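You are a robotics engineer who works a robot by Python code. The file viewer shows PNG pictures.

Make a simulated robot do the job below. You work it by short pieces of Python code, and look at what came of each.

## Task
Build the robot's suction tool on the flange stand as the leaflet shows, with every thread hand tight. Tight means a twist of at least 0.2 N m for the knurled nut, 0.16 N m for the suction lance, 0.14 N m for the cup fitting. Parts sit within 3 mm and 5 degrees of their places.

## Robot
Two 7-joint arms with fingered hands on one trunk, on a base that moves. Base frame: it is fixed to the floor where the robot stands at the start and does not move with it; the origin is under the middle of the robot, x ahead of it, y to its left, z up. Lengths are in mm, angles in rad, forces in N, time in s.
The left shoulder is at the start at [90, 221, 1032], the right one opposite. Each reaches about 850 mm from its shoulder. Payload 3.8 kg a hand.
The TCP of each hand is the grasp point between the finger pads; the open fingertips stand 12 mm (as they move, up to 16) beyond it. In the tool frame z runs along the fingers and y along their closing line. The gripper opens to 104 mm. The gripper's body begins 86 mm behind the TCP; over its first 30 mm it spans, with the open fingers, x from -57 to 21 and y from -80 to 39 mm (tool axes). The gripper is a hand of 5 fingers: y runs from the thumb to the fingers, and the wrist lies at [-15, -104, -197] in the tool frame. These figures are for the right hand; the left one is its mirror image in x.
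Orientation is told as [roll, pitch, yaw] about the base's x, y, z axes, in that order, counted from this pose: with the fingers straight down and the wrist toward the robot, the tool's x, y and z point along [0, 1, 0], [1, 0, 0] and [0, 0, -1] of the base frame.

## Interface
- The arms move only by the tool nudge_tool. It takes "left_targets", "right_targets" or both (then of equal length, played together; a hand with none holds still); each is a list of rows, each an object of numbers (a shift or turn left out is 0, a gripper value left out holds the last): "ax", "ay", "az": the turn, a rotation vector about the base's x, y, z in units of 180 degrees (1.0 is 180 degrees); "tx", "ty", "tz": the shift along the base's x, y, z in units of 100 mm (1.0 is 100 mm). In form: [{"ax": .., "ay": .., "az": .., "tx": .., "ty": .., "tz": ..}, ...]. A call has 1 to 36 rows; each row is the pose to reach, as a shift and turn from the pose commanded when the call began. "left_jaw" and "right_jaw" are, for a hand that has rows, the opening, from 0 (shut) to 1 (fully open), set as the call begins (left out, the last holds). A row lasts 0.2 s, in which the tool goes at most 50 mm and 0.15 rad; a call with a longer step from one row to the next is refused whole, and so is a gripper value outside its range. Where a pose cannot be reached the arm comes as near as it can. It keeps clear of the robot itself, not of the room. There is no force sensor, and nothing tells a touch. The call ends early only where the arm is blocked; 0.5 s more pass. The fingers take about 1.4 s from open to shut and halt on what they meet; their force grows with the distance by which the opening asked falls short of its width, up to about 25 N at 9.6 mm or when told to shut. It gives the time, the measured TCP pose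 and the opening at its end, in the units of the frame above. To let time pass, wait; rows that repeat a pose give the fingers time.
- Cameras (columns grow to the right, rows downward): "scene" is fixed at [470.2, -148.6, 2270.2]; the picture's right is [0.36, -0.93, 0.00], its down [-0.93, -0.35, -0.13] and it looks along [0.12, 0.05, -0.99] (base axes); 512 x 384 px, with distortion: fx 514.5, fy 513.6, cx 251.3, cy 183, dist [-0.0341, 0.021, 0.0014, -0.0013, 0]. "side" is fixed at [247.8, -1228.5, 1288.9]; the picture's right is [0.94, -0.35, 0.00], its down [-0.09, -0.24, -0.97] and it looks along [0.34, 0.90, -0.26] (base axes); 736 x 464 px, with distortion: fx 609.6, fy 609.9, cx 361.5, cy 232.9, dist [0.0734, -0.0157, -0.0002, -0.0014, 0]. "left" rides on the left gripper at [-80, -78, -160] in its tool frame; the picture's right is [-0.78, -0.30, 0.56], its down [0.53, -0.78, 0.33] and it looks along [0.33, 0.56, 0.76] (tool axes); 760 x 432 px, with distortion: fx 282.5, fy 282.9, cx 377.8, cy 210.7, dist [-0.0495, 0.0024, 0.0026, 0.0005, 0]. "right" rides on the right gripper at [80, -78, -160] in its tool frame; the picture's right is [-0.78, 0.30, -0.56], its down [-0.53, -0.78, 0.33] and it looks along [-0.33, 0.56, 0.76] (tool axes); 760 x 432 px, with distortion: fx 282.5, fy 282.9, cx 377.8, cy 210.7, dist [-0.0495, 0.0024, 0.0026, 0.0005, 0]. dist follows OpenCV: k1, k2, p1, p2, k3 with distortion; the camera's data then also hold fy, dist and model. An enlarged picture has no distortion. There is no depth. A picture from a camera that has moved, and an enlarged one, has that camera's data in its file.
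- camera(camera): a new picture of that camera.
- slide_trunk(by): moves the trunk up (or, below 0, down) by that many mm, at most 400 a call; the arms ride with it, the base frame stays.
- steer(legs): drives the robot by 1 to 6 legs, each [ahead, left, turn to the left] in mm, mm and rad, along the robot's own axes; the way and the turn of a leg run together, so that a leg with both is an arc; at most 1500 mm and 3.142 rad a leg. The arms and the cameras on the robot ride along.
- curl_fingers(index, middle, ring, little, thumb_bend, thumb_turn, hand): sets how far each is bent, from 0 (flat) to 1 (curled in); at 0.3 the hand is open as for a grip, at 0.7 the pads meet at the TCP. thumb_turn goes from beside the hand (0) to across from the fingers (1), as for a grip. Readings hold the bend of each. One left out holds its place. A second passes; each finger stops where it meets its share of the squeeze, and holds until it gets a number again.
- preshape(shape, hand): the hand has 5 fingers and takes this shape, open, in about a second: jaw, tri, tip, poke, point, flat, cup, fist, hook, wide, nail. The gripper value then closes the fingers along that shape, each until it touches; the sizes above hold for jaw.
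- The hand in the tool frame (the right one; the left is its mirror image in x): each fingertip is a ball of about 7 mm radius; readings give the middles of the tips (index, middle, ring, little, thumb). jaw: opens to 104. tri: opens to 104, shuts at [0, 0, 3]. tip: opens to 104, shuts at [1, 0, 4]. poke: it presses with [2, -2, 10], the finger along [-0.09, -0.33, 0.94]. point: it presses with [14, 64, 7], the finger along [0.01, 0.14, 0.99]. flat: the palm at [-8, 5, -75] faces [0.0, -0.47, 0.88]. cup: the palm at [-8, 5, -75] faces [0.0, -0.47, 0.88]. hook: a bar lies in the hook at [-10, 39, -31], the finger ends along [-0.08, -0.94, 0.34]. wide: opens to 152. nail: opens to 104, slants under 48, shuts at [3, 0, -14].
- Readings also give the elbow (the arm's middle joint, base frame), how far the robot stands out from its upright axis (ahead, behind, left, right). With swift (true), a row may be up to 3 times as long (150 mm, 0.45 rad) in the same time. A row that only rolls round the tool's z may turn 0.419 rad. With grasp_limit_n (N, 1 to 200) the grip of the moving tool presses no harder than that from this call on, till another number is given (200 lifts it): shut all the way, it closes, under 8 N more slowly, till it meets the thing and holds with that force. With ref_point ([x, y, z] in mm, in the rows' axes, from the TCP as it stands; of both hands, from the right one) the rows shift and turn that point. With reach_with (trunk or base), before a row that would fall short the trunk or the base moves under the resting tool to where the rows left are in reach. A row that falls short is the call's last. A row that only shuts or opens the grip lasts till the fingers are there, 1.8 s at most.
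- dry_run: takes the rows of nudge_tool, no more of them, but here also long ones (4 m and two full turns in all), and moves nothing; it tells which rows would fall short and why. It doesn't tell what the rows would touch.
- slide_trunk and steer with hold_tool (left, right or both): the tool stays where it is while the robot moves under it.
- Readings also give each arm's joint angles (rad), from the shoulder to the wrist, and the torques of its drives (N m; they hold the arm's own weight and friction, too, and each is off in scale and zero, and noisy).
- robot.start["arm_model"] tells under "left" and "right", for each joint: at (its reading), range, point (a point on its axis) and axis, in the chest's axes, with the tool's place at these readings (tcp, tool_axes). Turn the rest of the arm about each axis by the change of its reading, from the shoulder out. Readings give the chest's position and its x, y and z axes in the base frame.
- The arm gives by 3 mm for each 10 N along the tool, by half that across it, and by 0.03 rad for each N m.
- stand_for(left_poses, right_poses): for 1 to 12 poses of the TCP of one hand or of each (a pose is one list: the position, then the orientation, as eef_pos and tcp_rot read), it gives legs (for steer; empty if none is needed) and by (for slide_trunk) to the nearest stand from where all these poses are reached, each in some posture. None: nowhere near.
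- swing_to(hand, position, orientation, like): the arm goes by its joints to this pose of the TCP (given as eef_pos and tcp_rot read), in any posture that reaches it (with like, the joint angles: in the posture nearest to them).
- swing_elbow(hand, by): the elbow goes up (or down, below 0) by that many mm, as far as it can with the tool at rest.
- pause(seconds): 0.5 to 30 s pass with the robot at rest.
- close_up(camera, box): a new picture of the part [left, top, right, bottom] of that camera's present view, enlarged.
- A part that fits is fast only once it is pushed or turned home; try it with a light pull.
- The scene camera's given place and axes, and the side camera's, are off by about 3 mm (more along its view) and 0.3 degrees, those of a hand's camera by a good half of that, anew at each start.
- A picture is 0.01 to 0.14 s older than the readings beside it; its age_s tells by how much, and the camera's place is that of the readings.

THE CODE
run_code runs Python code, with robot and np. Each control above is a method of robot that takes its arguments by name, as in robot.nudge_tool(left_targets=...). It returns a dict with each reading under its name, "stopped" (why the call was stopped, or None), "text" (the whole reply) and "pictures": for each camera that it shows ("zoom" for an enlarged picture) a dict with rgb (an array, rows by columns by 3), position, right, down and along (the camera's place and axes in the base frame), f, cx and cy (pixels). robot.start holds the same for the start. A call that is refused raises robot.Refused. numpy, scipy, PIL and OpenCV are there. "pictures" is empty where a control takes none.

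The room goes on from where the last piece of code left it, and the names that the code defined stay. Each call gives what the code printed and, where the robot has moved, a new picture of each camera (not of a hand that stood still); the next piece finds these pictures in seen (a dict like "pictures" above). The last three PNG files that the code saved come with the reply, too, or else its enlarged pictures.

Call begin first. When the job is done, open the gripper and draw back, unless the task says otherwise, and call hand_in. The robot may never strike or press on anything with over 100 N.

Request:
begin()

```text
The code runs in /workdir/runs/start0.
clock: 0.0
left_eef_pos: [571.2, 155.1, 1137.7]
left_tcp_rot: [0.0, 0.003, 0.001]
left_grip_width: 103.3
left_shape: jaw
left_bend: [0.3, 0.3, 0.3, 0.3, 0.3, 0.97]
left_fingertips: [[-6.2, 57.3, 3.7], [10.4, 60.1, 4.2], [28.7, 60.1, -0.5], [42.3, 56.7, -19.1], [0.4, -58.9, 2.3]]
left_joint angles: [1.988, 0.529, -0.789, 1.541, 1.068, -2.011, 0.723]
left_joint torques: [14.25, 0.05, 4.55, 1.04, -0.55, 0.68, 0.11]
left_elbow: [346.9, 349.6, 1087.4]
right_eef_pos: [407.2, -274.4, 1153.2]
right_tcp_rot: [-0.001, 0.0, 0.001]
right_grip_width: 103.5
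right_shape: jaw
right_bend: [0.3, 0.3, 0.3, 0.3, 0.3, 0.97]
right_fingertips: [[6.8, 58.0, 3.5], [-11.2, 59.1, 4.0], [-27.8, 59.0, 0.5], [-43.1, 56.8, -18.7], [-0.1, -59.3, 2.1]]
right_joint angles: [0.508, 2.075, 0.62, 1.986, 2.044, -1.51, 0.658]
right_joint torques: [5.19, 6.92, 4.99, -4.9, -0.39, 0.56, -0.01]
right_elbow: [76.4, -468.3, 1190.4]
trunk travel left (down, up): [-125.0, 331.0]
robot x, y, heading: [1.1, -0.6, -0.0]
stands out: [648.0, 316.0, 430.0, 547.0]
chest position: [52.8, 0.1, 1042.9]
chest axes: [[0.9593, 0.0, -0.2825], [0.0, 1.0, 0.0], [0.2825, 0.0, 0.9593]]
at 0 s; pictures: scene, right, left, side
```

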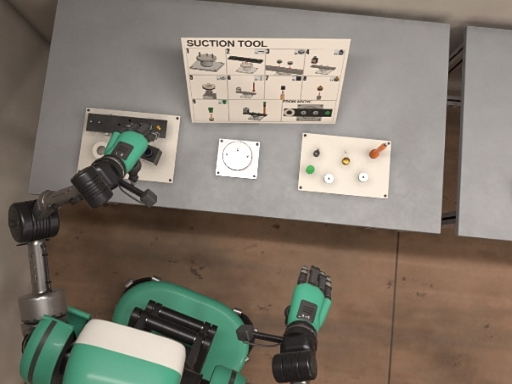

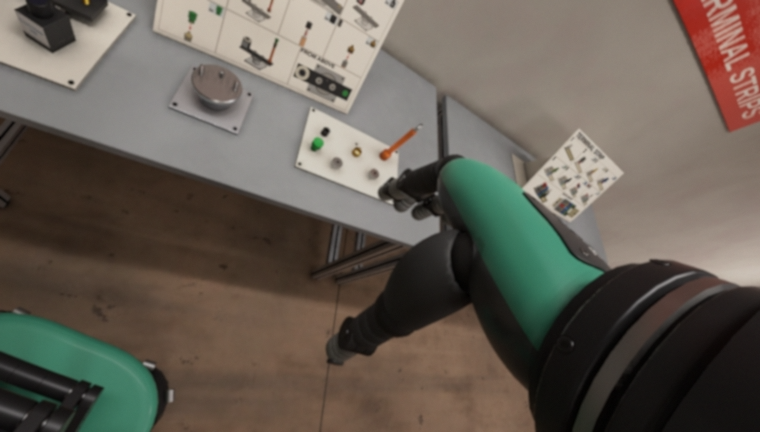

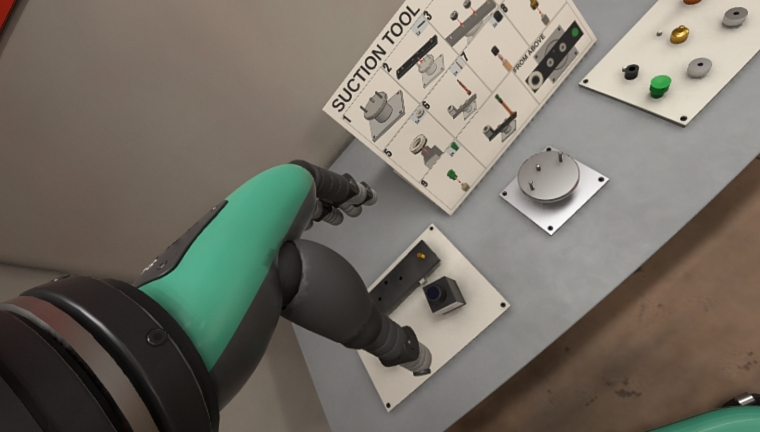

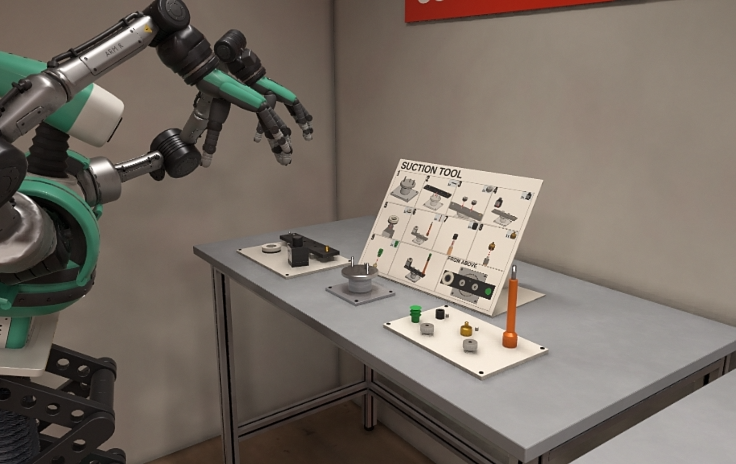

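```python
from PIL import Image
import json
def save(rgb,name,scale=1):
    im=Image.fromarray(np.asarray(rgb).astype(np.uint8))
    if scale!=1: im=im.resize((int(im.width*scale),int(im.height*scale)),Image.LANCZOS)
    im.save(name)
r=robot.close_up(camera='scene',box=[175,30,355,130])
print(r['text'])
z=r['pictures']['zoom'];print({k:(v if k!='rgb' else v.shape) for k,v in z.items()})
save(z['rgb'],'a.png')
r=robot.close_up(camera='side',box=[355,150,555,320])
save(r['pictures']['zoom']['rgb'],'b.png')
print(robot.start.keys())
print(robot.start['arm_model'])
```

```text
2.83 times; it has an f, cx and cy of its own
{'position': array([ 470.2, -148.6, 2270.2]), 'right': array([ 0.3561, -0.9344,  0.    ]), 'down': array([-0.9267, -0.3532, -0.1281]), 'along': array([ 0.1197,  0.0456, -0.9918]), 'f': 1456.2, 'cx': 216.5, 'cy': 485.3, 'age_s': 0.132, 'rgb': (384, 512, 3)}
dict_keys(['stopped', 'text', 'clock', 'left_eef_pos', 'left_tcp_rot', 'left_grip_width', 'left_shape', 'left_bend', 'left_fingertips', 'left_joint angles', 'left_joint torques', 'left_elbow', 'right_eef_pos', 'right_tcp_rot', 'right_grip_width', 'right_shape', 'right_bend', 'right_fingertips', 'right_joint angles', 'right_joint torques', 'right_elbow', 'trunk travel left (down, up)', 'robot x, y, heading', 'stands out', 'chest position', 'chest axes', 'pictures', 'arm_model'])
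{'left': {'at': [1.98863, 0.52866, -0.78941, 1.54182, 1.06727, -2.0101, 0.72257], 'range': [[-1.15192, 2.96706], [-0.40143, 2.56563], [-2.56563, 2.56563], [0.03491, 2.51327], [-2.86234, 2.86234], [-2.00713, 2.00713], [-3.00197, 3.00197]], 'point': [[39.6, 152.1, 0.2], [39.6, 221.1, 0.2], [108.8, 265.3, 30.9], [271.3, 350.3, 125.9], [301.3, 302.9, 219.4], [315.6, 169.5, 397.6], [359.8, 169.5, 364.7]], 'axis': [[0.0, -1.0, 0.0], [-0.406, 0.0, 0.9139], [-0.7891, -0.5044, -0.3506], [0.6128, -0.6081, -0.5046], [-0.0642, 0.5982, -0.7988], [-0.3941, -0.7505, -0.5304], [-0.8025, -0.0003, 0.5967]], 'slides': [False, False, False, False, False, False, False], 'tcp': [471.4, 154.6, 237.7], 'tool_axes': [[-0.0007, 1.0, -0.0004], [0.9595, 0.0007, 0.2818], [0.2818, -0.0002, -0.9595]]}, 'right': {'at': [0.50789, 2.07502, 0.61889, 1.98636, 2.04343, -1.50988, 0.65729], 'range': [[-1.15192, 2.96706], [-0.40143, 2.56563], [-2.56563, 2.56563], [0.03491, 2.51327], [-2.86234, 2.86234], [-2.00713, 2.00713], [-3.00197, 3.00197]], 'point': [[39.6, -152.0, 0.2], [39.6, -221.1, 0.2], [19.0, -297.8, 37.2], [-15.3, -468.4, 148.3], [38.4, -424.8, 232.5], [154.4, -288.8, 365.9], [198.5, -288.8, 333.1]], 'axis': [[0.0, -1.0, 0.0], [-0.8736, 0.0, -0.4867], [-0.2351, -0.8755, 0.4221], [-0.8538, 0.3935, 0.3407], [0.5198, 0.6099, 0.5982], [0.3642, -0.7916, 0.4907], [0.8029, -0.0001, -0.5961]], 'slides': [False, False, False, False, False, False, False], 'tcp': [310.3, -273.8, 206.2], 'tool_axes': [[0.0, 1.0, -0.0002], [0.9593, 0.0001, 0.2825], [0.2825, -0.0001, -0.9593]]}}
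at 0 s; pictures: a.png, b.png
```

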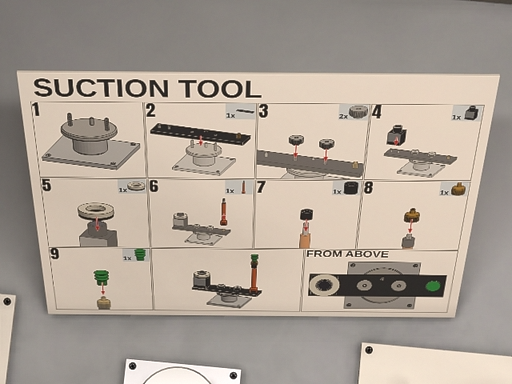

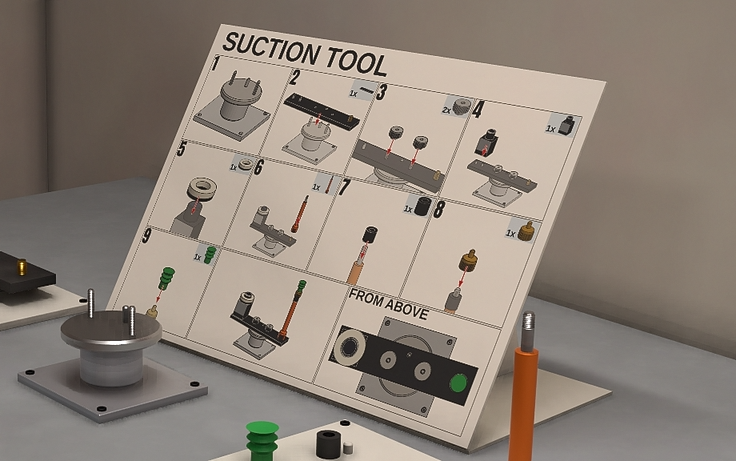

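```python
def zoom(cam,box,name=None):
    r=robot.close_up(camera=cam,box=[int(b) for b in box])
    z=r['pictures']['zoom']
    if name: save(z['rgb'],name)
    return z
zoom('side',[385,160,485,224],'a.png')
zoom('side',[440,175,550,245],'b.png')
zoom('side',[365,205,475,285],'c.png')
```

```text
at 0 s; pictures: a.png, b.png, c.png
```

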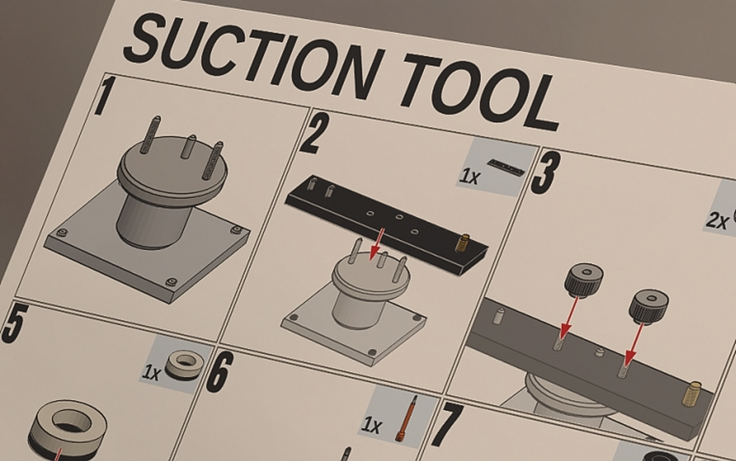

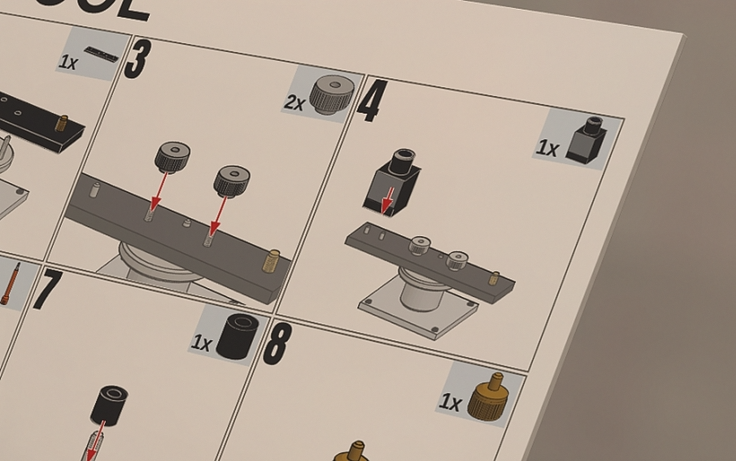

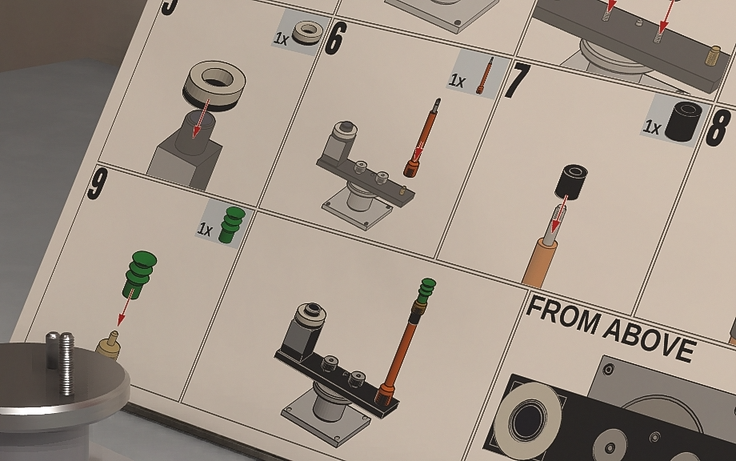

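```python
zoom('side',[425,235,535,315],'a.png')
zoom('side',[230,220,400,310],'b.png')
zoom('side',[380,255,555,385],'c.png')
```

```text
at 0 s; pictures: a.png, b.png, c.png
```

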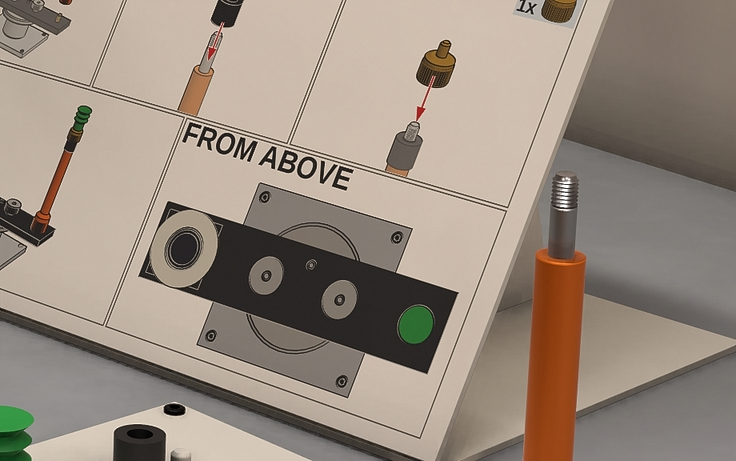

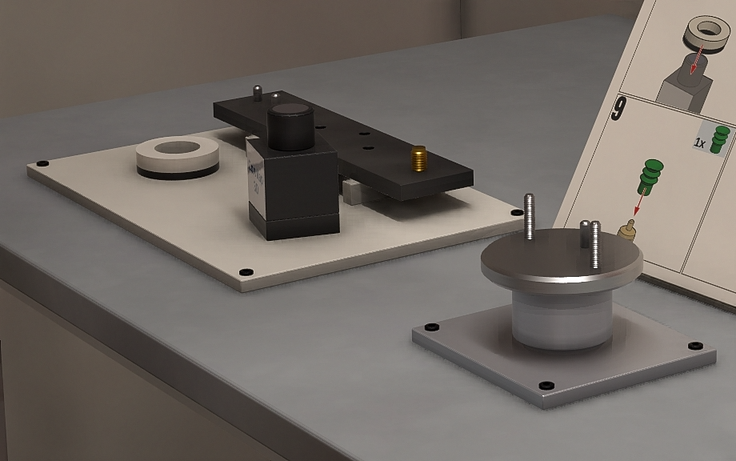

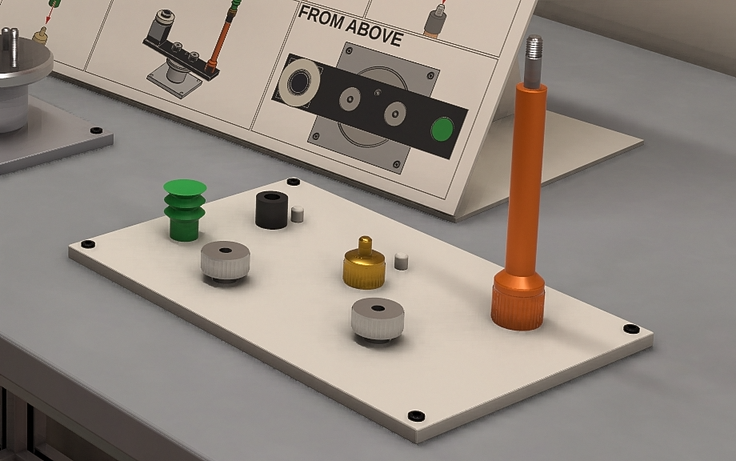

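```python
zs1=zoom('scene',[295,120,400,200],'a.png')
zs2=zoom('scene',[195,125,280,190],'b.png')
zs3=zoom('scene',[70,100,190,190],'c.png')
```

```text
at 0 s; pictures: a.png, b.png, c.png
```

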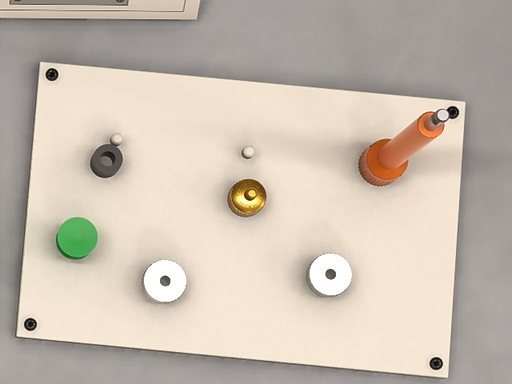

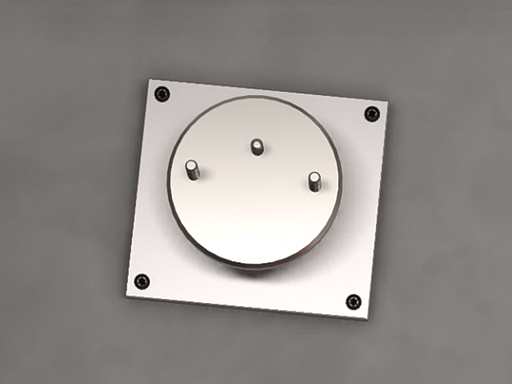

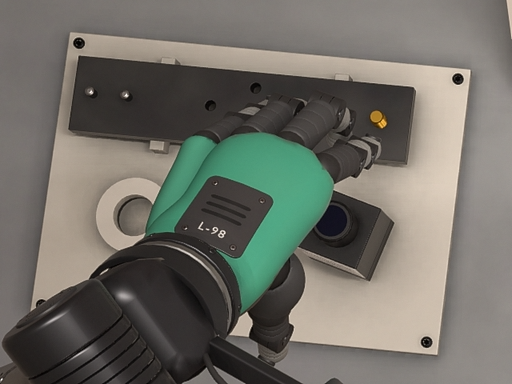

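```python
import cv2
from scipy.spatial.transform import Rotation as Rot
np.set_printoptions(precision=2,suppress=True,linewidth=160)
DIST={'scene':(514.5,513.6,251.3,183,[-0.0341,0.021,0.0014,-0.0013,0]),
'side':(609.6,609.9,361.5,232.9,[0.0734,-0.0157,-0.0002,-0.0014,0]),
'left':(282.5,282.9,377.8,210.7,[-0.0495,0.0024,0.0026,0.0005,0]),
'right':(282.5,282.9,377.8,210.7,[-0.0495,0.0024,0.0026,0.0005,0])}
def ray(p,uv):
    if 'dist' in p and p['dist'] is not None:
        K=np.array([[p['f'],0,p['cx']],[0,p.get('fy',p['f']),p['cy']],[0,0,1.]])
        n=cv2.undistortPoints(np.array([[uv]],float),K,np.array(p['dist'],float))[0,0]
    else:
        n=[(uv[0]-p['cx'])/p['f'],(uv[1]-p['cy'])/p.get('fy',p['f'])]
    d=np.array(p['right'])*n[0]+np.array(p['down'])*n[1]+np.array(p['along'])
    return np.array(p['position'],float),d/np.linalg.norm(d)
def onz(p,uv,z):
    o,d=ray(p,uv); return o+d*(z-o[2])/d[2]
def tri(*obs):
    A=np.zeros((3,3));b=np.zeros(3);R=[]
    for p,uv in obs:
        o,d=ray(p,uv);M=np.eye(3)-np.outer(d,d);A+=M;b+=M@o;R.append((o,M))
    x=np.linalg.solve(A,b)
    return x,[round(float(np.linalg.norm(M@(x-o))),2) for o,M in R]
def proj(p,X):
    v=np.array(X,float)-np.array(p['position'])
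    c=np.array([v@p['right'],v@p['down'],v@p['along']])
    if 'dist' in p and p['dist'] is not None:
        K=np.array([[p['f'],0,p['cx']],[0,p.get('fy',p['f']),p['cy']],[0,0,1.]])
        return cv2.projectPoints(c[None],np.zeros(3),np.zeros(3),K,np.array(p['dist'],float))[0][0,0]
    return np.array([p['cx']+p['f']*c[0]/c[2],p['cy']+p.get('fy',p['f'])*c[1]/c[2]])
R0=np.array([[0,1,0],[1,0,0],[0,0,-1.]]).T
def rpy2R(rpy): return Rot.from_euler('xyz',rpy).as_matrix()@R0
def R2rpy(R): return Rot.from_matrix(R@R0.T).as_euler('xyz')
print({k:(v if k!='rgb' else v.shape) for k,v in robot.start['pictures']['left'].items()})
r=robot.nudge_tool(left_targets=[{'tx':-0.3*i,'ty':0.35*i,'tz':0.05*i} for i in range(1,5)])
print(r['text'])
print(r.keys(), r['pictures'].keys())
zs3=zoom('scene',[70,100,190,190],'c.png')
```

```text
{'position': array([ 494.4,   75.9, 1299. ]), 'right': array([-0.3 , -0.78, -0.56]), 'down': array([-0.78,  0.53, -0.33]), 'along': array([ 0.55,  0.33, -0.76]), 'f': 282.5, 'cx': 377.8, 'cy': 210.7, 'fy': 282.9, 'dist': array([-0.05,  0.  ,  0.  ,  0.  ,  0.  ]), 'model': 'radial', 'age_s': 0.109, 'rgb': (432, 760, 3)}
clock: 1.9
left_eef_pos: [453.9, 295.5, 1155.9]
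left_tcp_rot: [0.0, 0.003, 0.001]
left_grip_width: 103.3
left_shape: jaw
left_bend: [0.3, 0.3, 0.3, 0.3, 0.3, 0.97]
left_fingertips: [[-6.2, 57.3, 3.7], [10.4, 60.1, 4.2], [28.7, 60.1, -0.5], [42.3, 56.7, -19.1], [0.4, -58.9, 2.3]]
left_joint angles: [2.094, 1.094, -0.794, 1.848, 1.499, -2.016, 0.667]
left_joint torques: [9.83, -0.89, 4.42, -1.51, -0.51, 0.69, -0.02]
left_elbow: [234.7, 470.7, 1091.9]
right_eef_pos: [407.2, -274.3, 1153.5]
right_tcp_rot: [-0.001, 0.0, 0.001]
right_grip_width: 103.5
right_shape: jaw
right_bend: [0.3, 0.3, 0.3, 0.3, 0.3, 0.97]
right_fingertips: [[6.8, 58.0, 3.5], [-11.2, 59.1, 4.0], [-27.8, 59.0, 0.5], [-43.1, 56.8, -18.7], [-0.1, -59.3, 2.1]]
right_joint angles: [0.501, 2.07, 0.618, 1.991, 2.039, -1.506, 0.66]
right_joint torques: [5.27, 7.41, 5.34, -4.58, -0.43, 0.56, -0.02]
right_elbow: [80.3, -468.8, 1189.1]
left joints allow a turn about the tool's z of: [1.745, -0.698]
trunk travel left (down, up): [-125.0, 331.0]
robot x, y, heading: [1.1, -0.6, -0.0]
stands out: [531.0, 316.0, 548.0, 548.0]
chest position: [50.2, -0.7, 1046.6]
chest axes: [[0.9603, 0.0001, -0.279], [-0.0001, 1.0, 0.0001], [0.279, 0.0, 0.9603]]
dict_keys(['stopped', 'text', 'clock', 'left_eef_pos', 'left_tcp_rot', 'left_grip_width', 'left_shape', 'left_bend', 'left_fingertips', 'left_joint angles', 'left_joint torques', 'left_elbow', 'right_eef_pos', 'right_tcp_rot', 'right_grip_width', 'right_shape', 'right_bend', 'right_fingertips', 'right_joint angles', 'right_joint torques', 'right_elbow', "left joints allow a turn about the tool's z of", 'trunk travel left (down, up)', 'robot x, y, heading', 'stands out', 'chest position', 'chest axes', 'pictures']) dict_keys([])
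at 2 s; pictures: scene, left, side, c.png
```

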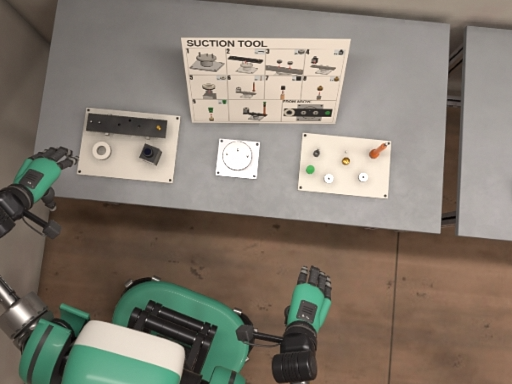

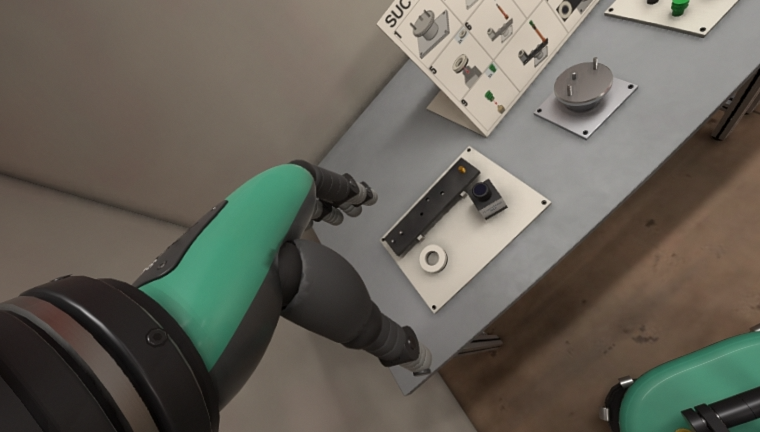

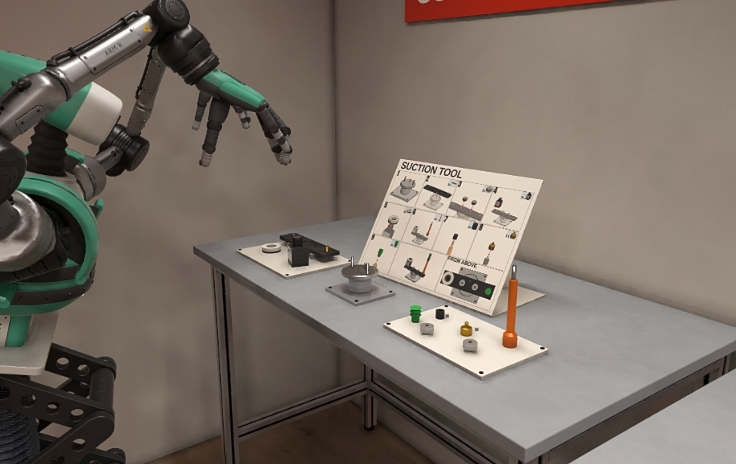

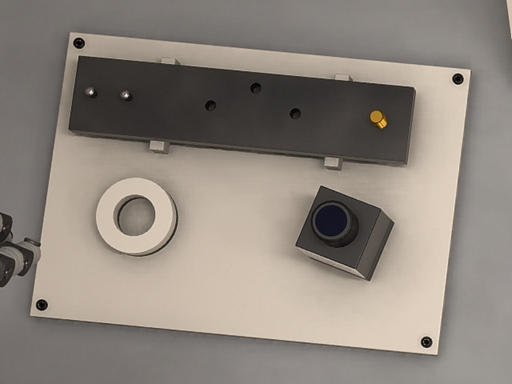

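```python
zd2=zoom('side',[300,240,422,317],'a.png')
zd3=zoom('side',[232,215,354,292],'b.png')
zd1=zoom('side',[395,285,517,362],'c.png')
```

```text
at 2 s; pictures: a.png, b.png, c.png
```

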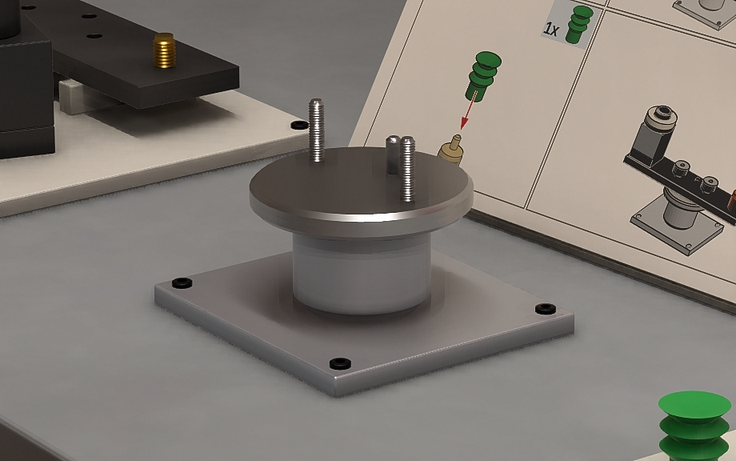

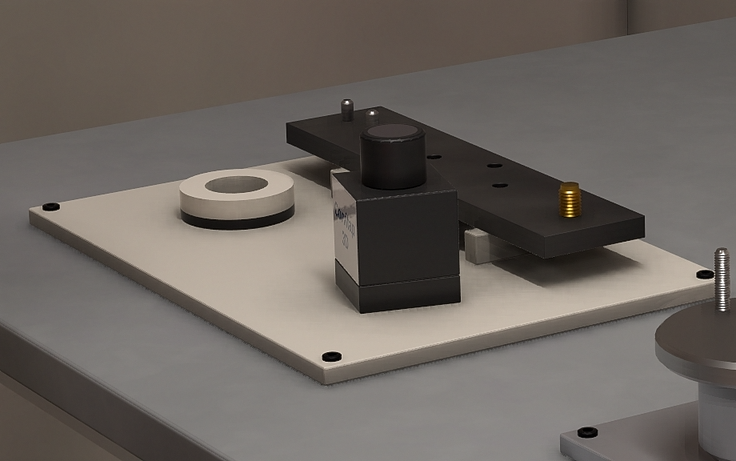

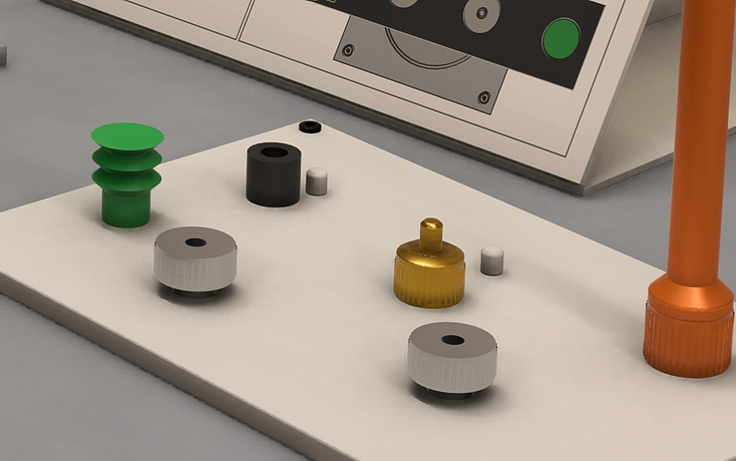

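```python
zd4=zoom('side',[440,255,640,381],'a.png')
P={}
def T(n,*o):
    x,e=tri(*o);P[n]=x;print(n,x,e)
T('studL_top',(zs2,(191,164)),(zd2,(316,100)))
T('studR_top',(zs2,(314,176)),(zd2,(408,138)))
T('pin_top',(zs2,(257,143)),(zd2,(394,137)))
T('studL_bot',(zs2,(194,176)),(zd2,(317,160)))
T('studR_bot',(zs2,(315,188)),(zd2,(409,199)))
T('st_screwNL',(zs2,(141.5,281.5)),(zd2,(182,282)))
T('st_screwNR',(zs2,(353.5,301.5)),(zd2,(340,362)))
T('st_screwFR',(zs2,(372,114)),(zd2,(545,308)))
T('brass_top',(zs3,(377,117)),(zd3,(569,185)))
T('holeL',(zs3,(210,105)),(zd3,(434,157)))
T('holeR',(zs3,(295,113.5)),(zd3,(500,185)))
T('holeP',(zs3,(255.5,88)),(zd3,(494,166)))
T('dow1',(zs3,(90,91)),(zd3,(347,100)))
T('dow2',(zs3,(124,95)),(zd3,(372,111)))
T('bar_NL',(zs3,(68,130)),(zd3,(286,123)))
T('bar_NR',(zs3,(407,161)),(zd3,(545,236)))
T('bar_FR',(zs3,(415,87)),(zd3,(645,216)))
T('bar_FL',(zs3,(78,56)),(zd3,(381,106)))
T('ring',(zs3,(134,215)),(zd3,(237,184)))
T('lens',(zs3,(331,220)),(zd3,(392,131)))
T('lt_NL',(zs3,(42,305)),(zd3,(51,206)))
T('lt_NR',(zs3,(426,342)),(zd3,(331,355)))
T('lt_FR',(zs3,(457.5,78.5)),(zd3,(705,273)))
T('nut1',(zs1,(165,280.5)),(zd1,(196,242)))
T('nut2',(zs1,(330.5,274)),(zd1,(453,340)))
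T('cup',(zs1,(77,237)),(zd1,(127.5,135)))
T('sleeve',(zs1,(107,158)),(zd1,(274,152)))
T('fit_top',(zs1,(250,194)),(zd1,(431,220)))
T('peg1',(zs1,(116.5,138)),(zd1,(317,171)))
T('peg2',(zs1,(248,151)),(zd1,(492,251)))
T('rt_FL',(zs1,(52,74.5)),(zd1,(310,125)))
```

```text
studL_top [690.94   9.52 877.91] [1.66, 1.66]
studR_top [706.32 -46.19 878.01] [1.38, 1.38]
pin_top [713.03 -14.75 868.12] [1.53, 1.53]
studL_bot [690.34   8.6  854.4 ] [1.11, 1.11]
studR_bot [705.69 -47.2  854.85] [0.71, 0.71]
st_screwNL [639.57  18.72 808.46] [1.29, 1.29]
st_screwNR [666.98 -81.26 809.11] [1.38, 1.38]
st_screwFR [757.05 -56.67 809.12] [1.39, 1.39]
brass_top [696.28 220.71 844.45] [1.58, 1.58]
holeL [666.28 332.94 829.99] [1.37, 1.37]
holeR [681.25 276.88 830.51] [1.35, 1.35]
holeP [687.94 308.76 830.07] [1.53, 1.53]
dow1 [644.91 408.65 840.  ] [1.56, 1.56]
dow2 [650.92 386.27 839.7 ] [1.18, 1.18]
bar_NL [616.43 415.91 829.53] [1.22, 1.22]
bar_NR [677.29 193.89 831.24] [1.84, 1.84]
bar_FR [726.68 208.11 830.85] [1.72, 1.72]
bar_FL [666.13 429.73 829.68] [1.06, 1.06]
ring [579.18 354.79 820.01] [1.33, 1.33]
lens [616.92 214.06 878.08] [1.67, 1.67]
lt_NL [500.67 393.36 806.92] [1.44, 1.44]
lt_NR [569.95 140.25 808.1 ] [1.36, 1.36]
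lt_FR [746.89 188.54 808.55] [1.44, 1.44]
nut1 [ 734.23 -282.42  824.59] [1.25, 1.25]
nut2 [ 772.89 -372.91  824.91] [1.26, 1.26]
cup [ 737.91 -224.    837.57] [1.08, 1.08]
sleeve [ 791.54 -225.    824.34] [1.27, 1.27]
fit_top [ 799.85 -311.38  833.67] [0.66, 0.66]
peg1 [ 806.99 -226.62  815.95] [1.23, 1.23]
peg2 [ 827.87 -303.32  815.7 ] [1.12, 1.12]
rt_FL [ 831.19 -177.01  810.23] [1.28, 1.28]
at 2 s; pictures: a.png
```

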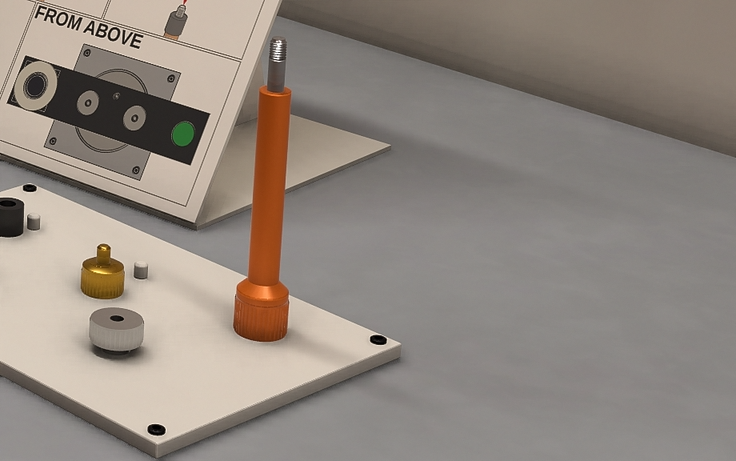

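```python
import time
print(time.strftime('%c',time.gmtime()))
T('lance_top',(zs1,(442,116)),(zd4,(277.5,39)))
T('lance_sh',(zs1,(431,125)),(zd4,(275.5,90)))
sc=seen['scene']
for uv in [(28,193),(441,233),(192,122),(335,124)]: print(uv,onz(sc,uv,800))
T('leafTL',(sc,(181,38)),(seen['side'],(401,159)))
T('leafTR',(sc,(351,39)),(seen['side'],(544,180)))
r=robot.preshape(shape='tri',hand='right')
print(r['text'])
for j in [0.6,0.4,0.25,0.1]:
    r=robot.nudge_tool(right_targets=[{}],right_jaw=j)
    print(j,r['right_grip_width'],r['right_fingertips'],r['right_bend'],r['clock'])
r=robot.nudge_tool(right_targets=[{}],right_jaw=0.25)
zoom('side',[180,60,330,190],'b.png')
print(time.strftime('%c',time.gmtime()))
```

```text
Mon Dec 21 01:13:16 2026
lance_top [ 848.14 -379.93  959.13] [1.3, 1.3]
lance_sh [ 848.57 -380.41  933.75] [1.24, 1.24]
(28, 193) [391.32 510.81 800.  ]
(441, 233) [ 706.26 -639.61  800.  ]
(192, 122) [754.49 145.52 800.  ]
(335, 124) [ 898.29 -248.06  800.  ]
leafTL [ 890.77  197.49 1063.16] [0.9, 0.9]
leafTR [1036.86 -194.49 1065.13] [1.32, 1.32]
clock: 2.8
left_eef_pos: [453.9, 295.6, 1156.1]
left_tcp_rot: [0.0, 0.003, 0.001]
left_grip_width: 103.3
left_shape: jaw
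left_bend: [0.3, 0.3, 0.3, 0.3, 0.3, 0.97]
left_fingertips: [[-6.2, 57.3, 3.7], [10.4, 60.1, 4.2], [28.7, 60.1, -0.5], [42.3, 56.7, -19.1], [0.4, -58.9, 2.3]]
left_joint angles: [2.094, 1.094, -0.794, 1.848, 1.499, -2.016, 0.667]
left_joint torques: [8.9, -1.84, 4.49, -1.2, -0.39, 0.74, 0.06]
left_elbow: [235.0, 472.7, 1094.8]
right_eef_pos: [407.1, -274.3, 1153.6]
right_tcp_rot: [-0.001, 0.0, 0.001]
right_grip_width: 102.1
right_shape: tri
right_bend: [0.31, 0.3, 0.92, 0.92, 0.3, 0.97]
right_fingertips: [[7.2, 57.9, 2.6], [-8.8, 59.3, 3.8], [-24.5, -8.8, -49.3], [-35.7, -9.2, -55.3], [-0.1, -59.3, 2.1]]
right_joint angles: [0.501, 2.072, 0.618, 1.991, 2.039, -1.506, 0.66]
right_joint torques: [5.12, 7.13, 5.31, -4.8, -0.41, 0.52, -0.02]
right_elbow: [80.3, -468.8, 1189.1]
trunk travel left (down, up): [-125.0, 331.0]
robot x, y, heading: [1.1, -0.6, -0.0]
stands out: [531.0, 316.0, 548.0, 548.0]
chest position: [50.1, -0.7, 1046.6]
chest axes: [[0.9603, 0.0, -0.2789], [0.0, 1.0, 0.0], [0.2789, 0.0, 0.9603]]
0.6 61.4 [[9.0, 37.7, 3.9], [-8.9, 38.2, 4.4], [-24.3, -7.6, -55.1], [-35.8, -7.6, -62.2], [-0.1, -37.3, 3.3]] [0.46, 0.46, 0.95, 0.96, 0.47, 1.0] 4.3
0.4 40.7 [[9.0, 28.3, 4.3], [-8.2, 28.4, 3.2], [-24.3, -7.6, -55.1], [-35.8, -7.6, -62.2], [0.2, -27.8, 3.5]] [0.54, 0.54, 0.95, 0.96, 0.55, 1.0] 5.6
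0.25 24.2 [[8.3, 17.0, 2.7], [-9.0, 17.8, 3.1], [-24.5, -6.8, -55.7], [-37.1, -8.4, -63.3], [-0.1, -14.4, 1.7]] [0.63, 0.62, 0.96, 0.97, 0.61, 1.0] 6.9
0.1 10.5 [[7.8, 8.2, 2.0], [-8.8, 6.5, 1.2], [-25.4, -7.0, -58.4], [-35.8, -8.0, -65.1], [1.6, -2.6, -0.8]] [0.71, 0.71, 0.97, 0.98, 0.77, 1.0] 8.0
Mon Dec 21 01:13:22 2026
at 9 s; pictures: scene, right, side, b.png
```

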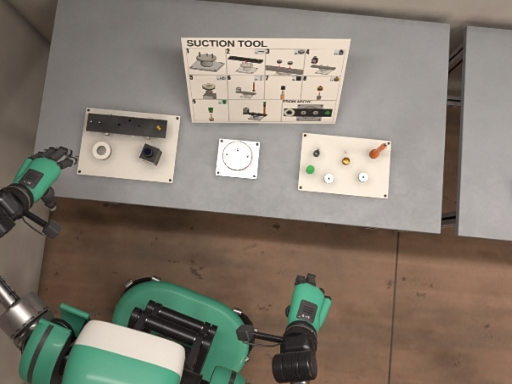

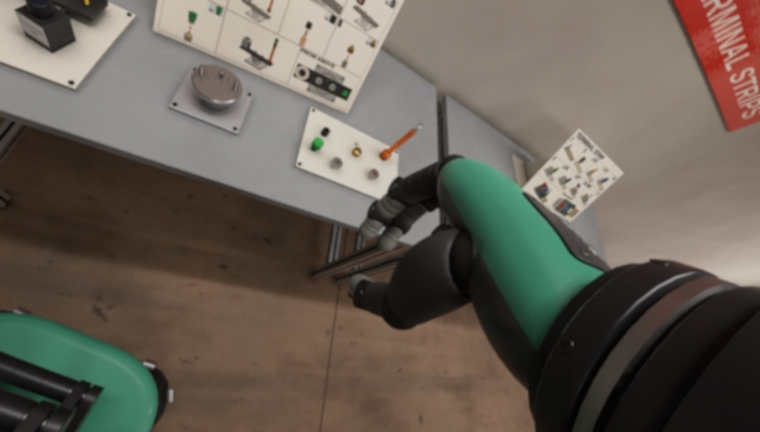

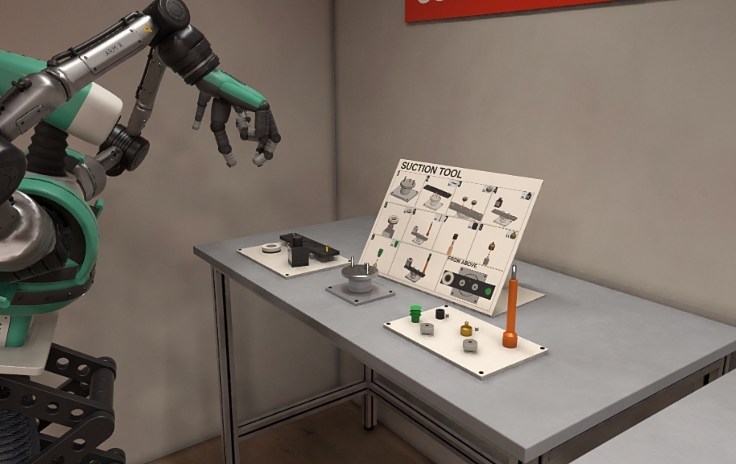

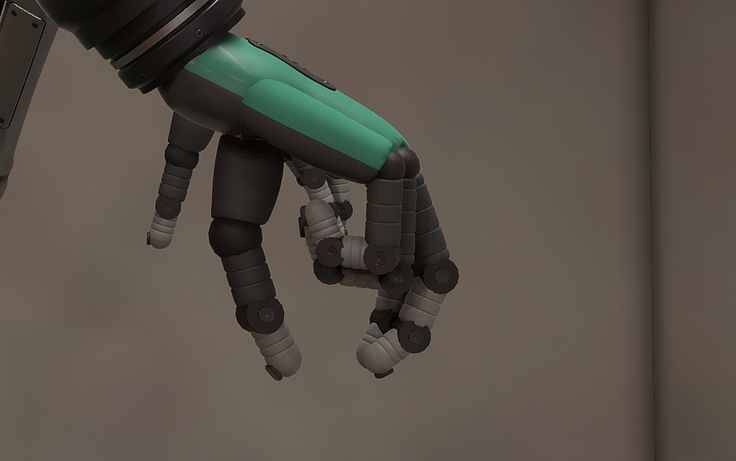

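```python
from scipy.optimize import least_squares
AM=robot.start['arm_model']
def fk(hand,q):
    m=AM[hand];R=np.eye(3);t=np.zeros(3);pts=[]
    for i in range(7):
        a=np.array(m['axis'][i]);a=a/np.linalg.norm(a);p=np.array(m['point'][i])
        Ri=Rot.from_rotvec(a*(q[i]-m['at'][i])).as_matrix()
        pts.append((R@p+t,R@a))
        t=R@(p-Ri@p)+t;R=R@Ri
    return R@np.array(m['tcp'])+t, R@np.array(m['tool_axes']).T, pts
st=r
C=np.array(st['chest axes']).T;cp=np.array(st['chest position'])
for h in ['left','right']:
    p,R,_=fk(h,st[h+'_joint angles']);print(C@p+cp,st[h+'_eef_pos'],R2rpy(C@R))
def ik(hand,p,R,q0,iters=40):
    q=np.array(q0,float);rg=np.array(AM[hand]['range']);lo=rg[:,0]+0.05;hi=rg[:,1]-0.05
    for k in range(iters):
        pc,Rc,pts=fk(hand,q)
        e=np.r_[(p-pc)/300,Rot.from_matrix(R@Rc.T).as_rotvec()]
        if np.linalg.norm(e)<1e-3: return q,True
        J=np.array([np.r_[np.cross(a,pc-o)/300,a] for o,a in pts]).T
        W=np.ones(7)
        for _ in range(2):
            Jw=J*W
            dq=W*(Jw.T@np.linalg.solve(Jw@Jw.T+1e-3*np.eye(6),e))
            bad=((q+dq>hi)&(q>=hi-1e-6))|((q+dq<lo)&(q<=lo+1e-6))
            if not bad.any(): break
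            W[bad]=0
        s=np.abs(dq).max()
        if s>0.4:dq*=0.4/s
        q=np.clip(q+dq,lo,hi)
    return q,False
def yawrange(hand,P_,cp,C,q0,y0):
    f=lambda y,q: ik(hand,C.T@(P_-cp),C.T@rpy2R([0,0,y]),q)
    q,ok=f(y0,q0)
    if not ok: return None
    out=[]
    for s in (-1,1):
        qq=q;y=y0
        while abs(y-y0)<3:
            q2,ok=f(y+s*0.15,qq)
            if not ok: break
            qq=q2;y+=s*0.15
        out.append(round(y,2))
    return out
t0=time.time()
for dz in [0,150,300]:
  for dx in [0,100,200]:
    print(dz,dx,[yawrange('right',np.array([700,-20,875.]),cp+[dx,dy,dz],C,st['right_joint angles'],0.3) for dy in (0,100,200)],
     [yawrange('right',np.array([722,-105,1010.]),cp+[dx,dy,dz],C,st['right_joint angles'],0.3) for dy in (0,100,200)])
print(time.time()-t0)
```

```text
[ 453.4   294.88 1157.21] [454.0, 295.5, 1156.0] [-0.  0.  0.]
[ 407.23 -274.2  1154.83] [407.2, -274.3, 1153.5] [ 0. -0.  0.]
0 0 [None, None, [-0.45, 1.05]] [None, None, [-0.45, 0.6]]
0 100 [None, [-0.45, 1.65], [-1.2, 1.95]] [[0.0, 1.2], [-0.75, 1.5], [-1.35, 1.5]]
0 200 [[0.15, 1.8], [-0.75, 2.55], [-1.8, 3.15]] [[-0.45, 2.1], [-1.2, 2.4], [-1.8, 2.25]]
150 0 [None, None, [0.0, 0.6]] [None, [-0.15, 0.75], [-0.75, 0.75]]
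150 100 [None, [0.0, 1.35], [-0.9, 1.65]] [[-0.15, 1.35], [-0.9, 1.8], [-1.65, 1.8]]
150 200 [None, [-0.45, 2.1], [-1.5, 2.7]] [[-0.6, 2.25], [-1.5, 2.85], [-2.4, 3.3]]
300 0 [None, None, None] [None, None, [-0.15, 0.3]]
300 100 [None, None, None] [None, [-0.6, 1.35], [-1.2, 1.2]]
300 200 [None, None, [-2.25, 3.45]] [[-0.15, 1.8], [-1.05, 2.25], [-1.95, 3.45]]
7.247887372970581
at 9 s; pictures: none, as the robot has not moved
```

```python
z1=zoom('scene',[0,0,256,192],'a.png')
z2=zoom('scene',[0,170,280,380],'b.png')
z3=zoom('side',[0,160,480,463],'c.png')
```

```text
at 9 s; pictures: a.png, b.png, c.png
```

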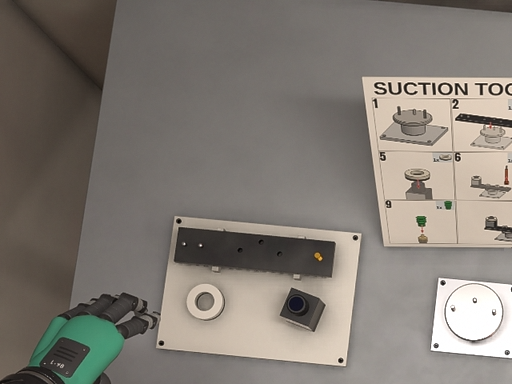

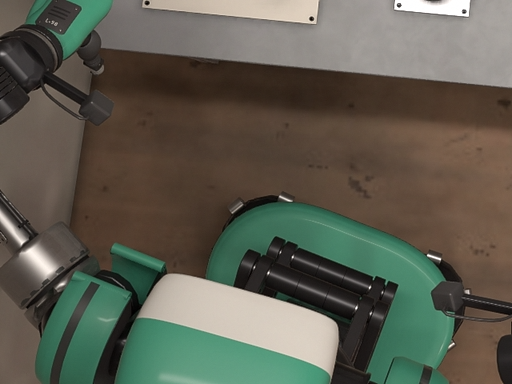

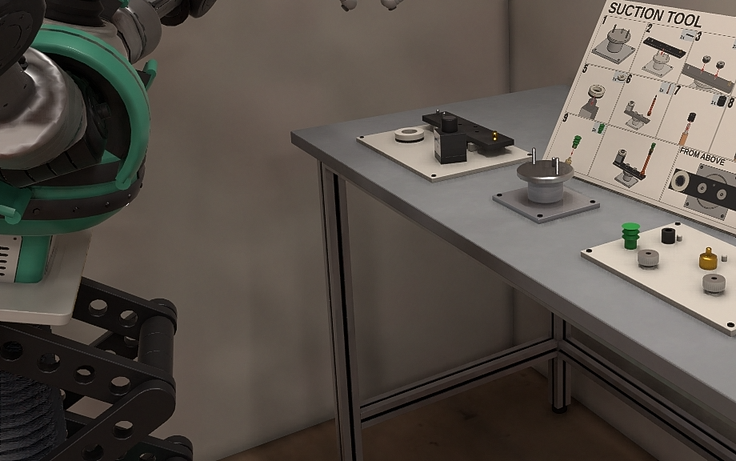

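```python
TH=np.radians(15.35)
U=np.array([np.cos(TH),np.sin(TH),0]);V=np.array([-np.sin(TH),np.cos(TH),0]);Z=np.array([0,0,1.])
F0=(P['studL_bot']+P['studR_bot'])/2;F0[2]=0
def tf(X): d=np.array(X,float)-F0; return np.array([d@U,d@V,d[2]])
def wf(u,v,z): return F0+u*U+v*V+z*Z
for uv in [(85,125),(72,215)]: print('wall',tf(onz(z2,uv,0)))
for uv in [(250,445),(330,420),(520,368)]: print('wall',tf(onz(z3,uv,0)))
print('corner',tf(onz(z3,(291,131),800)),tf(onz(z3,(700,375),800)))
for k,v in P.items(): print(k,tf(v))
print('robot',tf([0,0,0]),'elbowL',tf(st['left_elbow']))
print('chest front',tf(onz(z2,(250,290),1050)),'scissor',tf(onz(z2,(330,260),500)))
```

```text
wall [-294.38  841.11    0.  ]
wall [-509.31  840.55    0.  ]
wall [-213.93  855.91    0.  ]
wall [-26.78 841.75   0.  ]
wall [471.35 771.62   0.  ]
corner [-162.72  583.97  800.  ] [-153.8  -471.24  800.  ]
studL_top [  0.81  29.66 877.91]
studR_top [  0.89 -28.13 878.01]
pin_top [ 15.68   0.41 868.12]
studL_bot [ -0.01  28.93 854.4 ]
studR_bot [  0.01 -28.93 854.85]
st_screwNL [-46.3   52.14 808.46]
st_screwNR [-46.33 -51.54 809.11]
st_screwFR [ 47.04 -51.66 809.12]
brass_top [ 61.86 231.9  844.45]
holeL [ 62.64 348.08 829.99]
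holeR [ 62.24 290.06 830.51]
holeP [ 77.13 319.03 830.07]
dow1 [ 62.07 426.74 840.  ]
dow2 [ 61.94 403.57 839.7 ]
bar_NL [ 36.53 441.28 829.53]
bar_NR [ 36.44 211.07 831.24]
bar_FR [ 87.84 211.71 830.85]
bar_FL [ 88.12 441.45 829.68]
ring [-15.57 392.2  820.01]
lens [-16.44 246.5  878.08]
lt_NL [-81.07 450.18 806.92]
lt_NR [-81.26 187.76 808.1 ]
lt_FR [102.15 187.49 808.55]
nut1 [ -34.73 -263.33  824.59]
nut2 [ -21.41 -360.82  824.91]
cup [ -15.71 -207.96  837.57]
sleeve [  35.73 -223.12  824.34]
fit_top [  20.88 -308.62  833.67]
peg1 [  50.21 -228.78  815.95]
peg2 [  50.04 -308.26  815.7 ]
rt_FL [  86.67 -187.34  810.23]
lance_top [  49.31 -387.5   959.13]
lance_sh [  49.59 -388.08  933.75]
leafTL [ 243.27  158.03 1063.16]
leafTR [ 280.38 -258.64 1065.13]
robot [-668.01  203.39    0.  ] elbowL [-316.26  597.01 1094.8 ]
chest front [-462.26  182.62 1050.  ] scissor [-488.26  153.13  500.  ]
at 9 s; pictures: none, as the robot has not moved
```

```python
def chest_at(u,v,dz):
    Rz=Rot.from_euler('z',TH).as_matrix()
    return wf(u,v,0)+Rz@(cp+[0,0,dz]),Rz@C
for (u,v,dz) in [(-470,150,0),(-470,150,100),(-440,180,100),(-440,180,0),(-440,120,60)]:
    c_,C_=chest_at(u,v,dz)
    print(u,v,dz)
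    for n,h,p,y0 in [('nutL','right',wf(0,29,875),0.3),('nutR','right',wf(0,-29,875),0.3),('lance','right',wf(0,-87,980),0.3),('pickL','right',wf(49,-388,920),0),('pickN','right',wf(-21,-361,820),0),('bar','left',wf(62,326,828),0.27),('bar2','left',wf(0,7,860),0.),('ring','left',wf(-15,392,815),0.27)]:
        yr=yawrange(h,p,c_,C_,st[h+'_joint angles'],y0)
        print('  ',n,None if yr is None else np.array(yr)-TH)
```

```text
-470 150 0
   nutL [-0.87  2.73]
   nutR [-1.47  3.18]
   lance [-1.77  2.88]
   pickL [-2.52  1.53]
   pickN [-2.82  2.73]
   bar [-3.15  2.1 ]
   bar2 [-2.97  1.08]
   ring [-3.15  0.  ]
-470 150 100
   nutL [-0.72  2.58]
   nutR [-1.47  0.63]
   lance [-1.92  3.18]
   pickL [-2.97  1.68]
   pickN [-3.42  2.88]
   bar [-3.15  1.95]
   bar2 [-2.97  1.08]
   ring [-3.15  1.8 ]
-440 180 100
   nutL None
   nutR None
   lance None
   pickL [-3.12  1.68]
   pickN [-3.42  2.73]
   bar [-3.15  1.65]
   bar2 [-2.97  0.63]
   ring None
-440 180 0
   nutL None
   nutR None
   lance [-2.07  3.18]
   pickL [-2.37  1.53]
   pickN [-3.42  2.73]
   bar [-3.15  2.1 ]
   bar2 [-2.97  0.78]
   ring None
-440 120 60
   nutL [-0.57  2.73]
   nutR None
   lance None
   pickL [-2.82  2.13]
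   pickN [-3.42  2.88]
   bar [-3.15  1.8 ]
   bar2 [-3.42  1.38]
   ring None
at 9 s; pictures: none, as the robot has not moved
```

```python
r=robot.steer(legs=[[195,0,0],[0,0,0.268]])
print(r['text'])
```

```text
clock: 12.4
left_eef_pos: [558.5, 406.4, 1157.3]
left_tcp_rot: [-0.001, 0.004, 0.269]
left_grip_width: 103.3
left_shape: jaw
left_bend: [0.3, 0.3, 0.3, 0.3, 0.3, 0.97]
left_fingertips: [[-6.2, 57.3, 3.7], [10.4, 60.1, 4.2], [28.7, 60.1, -0.5], [42.3, 56.7, -19.1], [0.4, -58.9, 2.3]]
left_joint angles: [2.094, 1.094, -0.794, 1.848, 1.499, -2.016, 0.667]
left_joint torques: [9.13, -1.51, 3.9, -1.52, -0.41, 0.67, 0.01]
left_elbow: [299.4, 515.0, 1090.9]
right_eef_pos: [665.2, -155.1, 1153.5]
right_tcp_rot: [0.001, 0.001, 0.267]
right_grip_width: 27.1
right_shape: tri
right_bend: [0.6, 0.6, 0.95, 0.96, 0.6, 1.0]
right_fingertips: [[8.8, 20.2, 4.3], [-8.7, 20.6, 4.4], [-24.6, -7.2, -56.0], [-36.4, -8.1, -62.3], [0.3, -20.5, 3.2]]
right_joint angles: [0.501, 2.072, 0.618, 1.991, 2.039, -1.506, 0.66]
right_joint torques: [5.31, 6.92, 5.11, -4.63, -0.38, 0.53, -0.01]
right_elbow: [398.5, -432.5, 1189.8]
trunk travel left (down, up): [-127.0, 329.0]
robot x, y, heading: [194.9, -1.1, 0.265]
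stands out: [530.0, 361.0, 548.0, 548.0]
chest position: [246.3, 13.1, 1046.5]
chest axes: [[0.9262, 0.2539, -0.2788], [-0.2645, 0.9644, -0.0003], [0.2688, 0.074, 0.9603]]
at 12 s; pictures: scene, right, left, side
```

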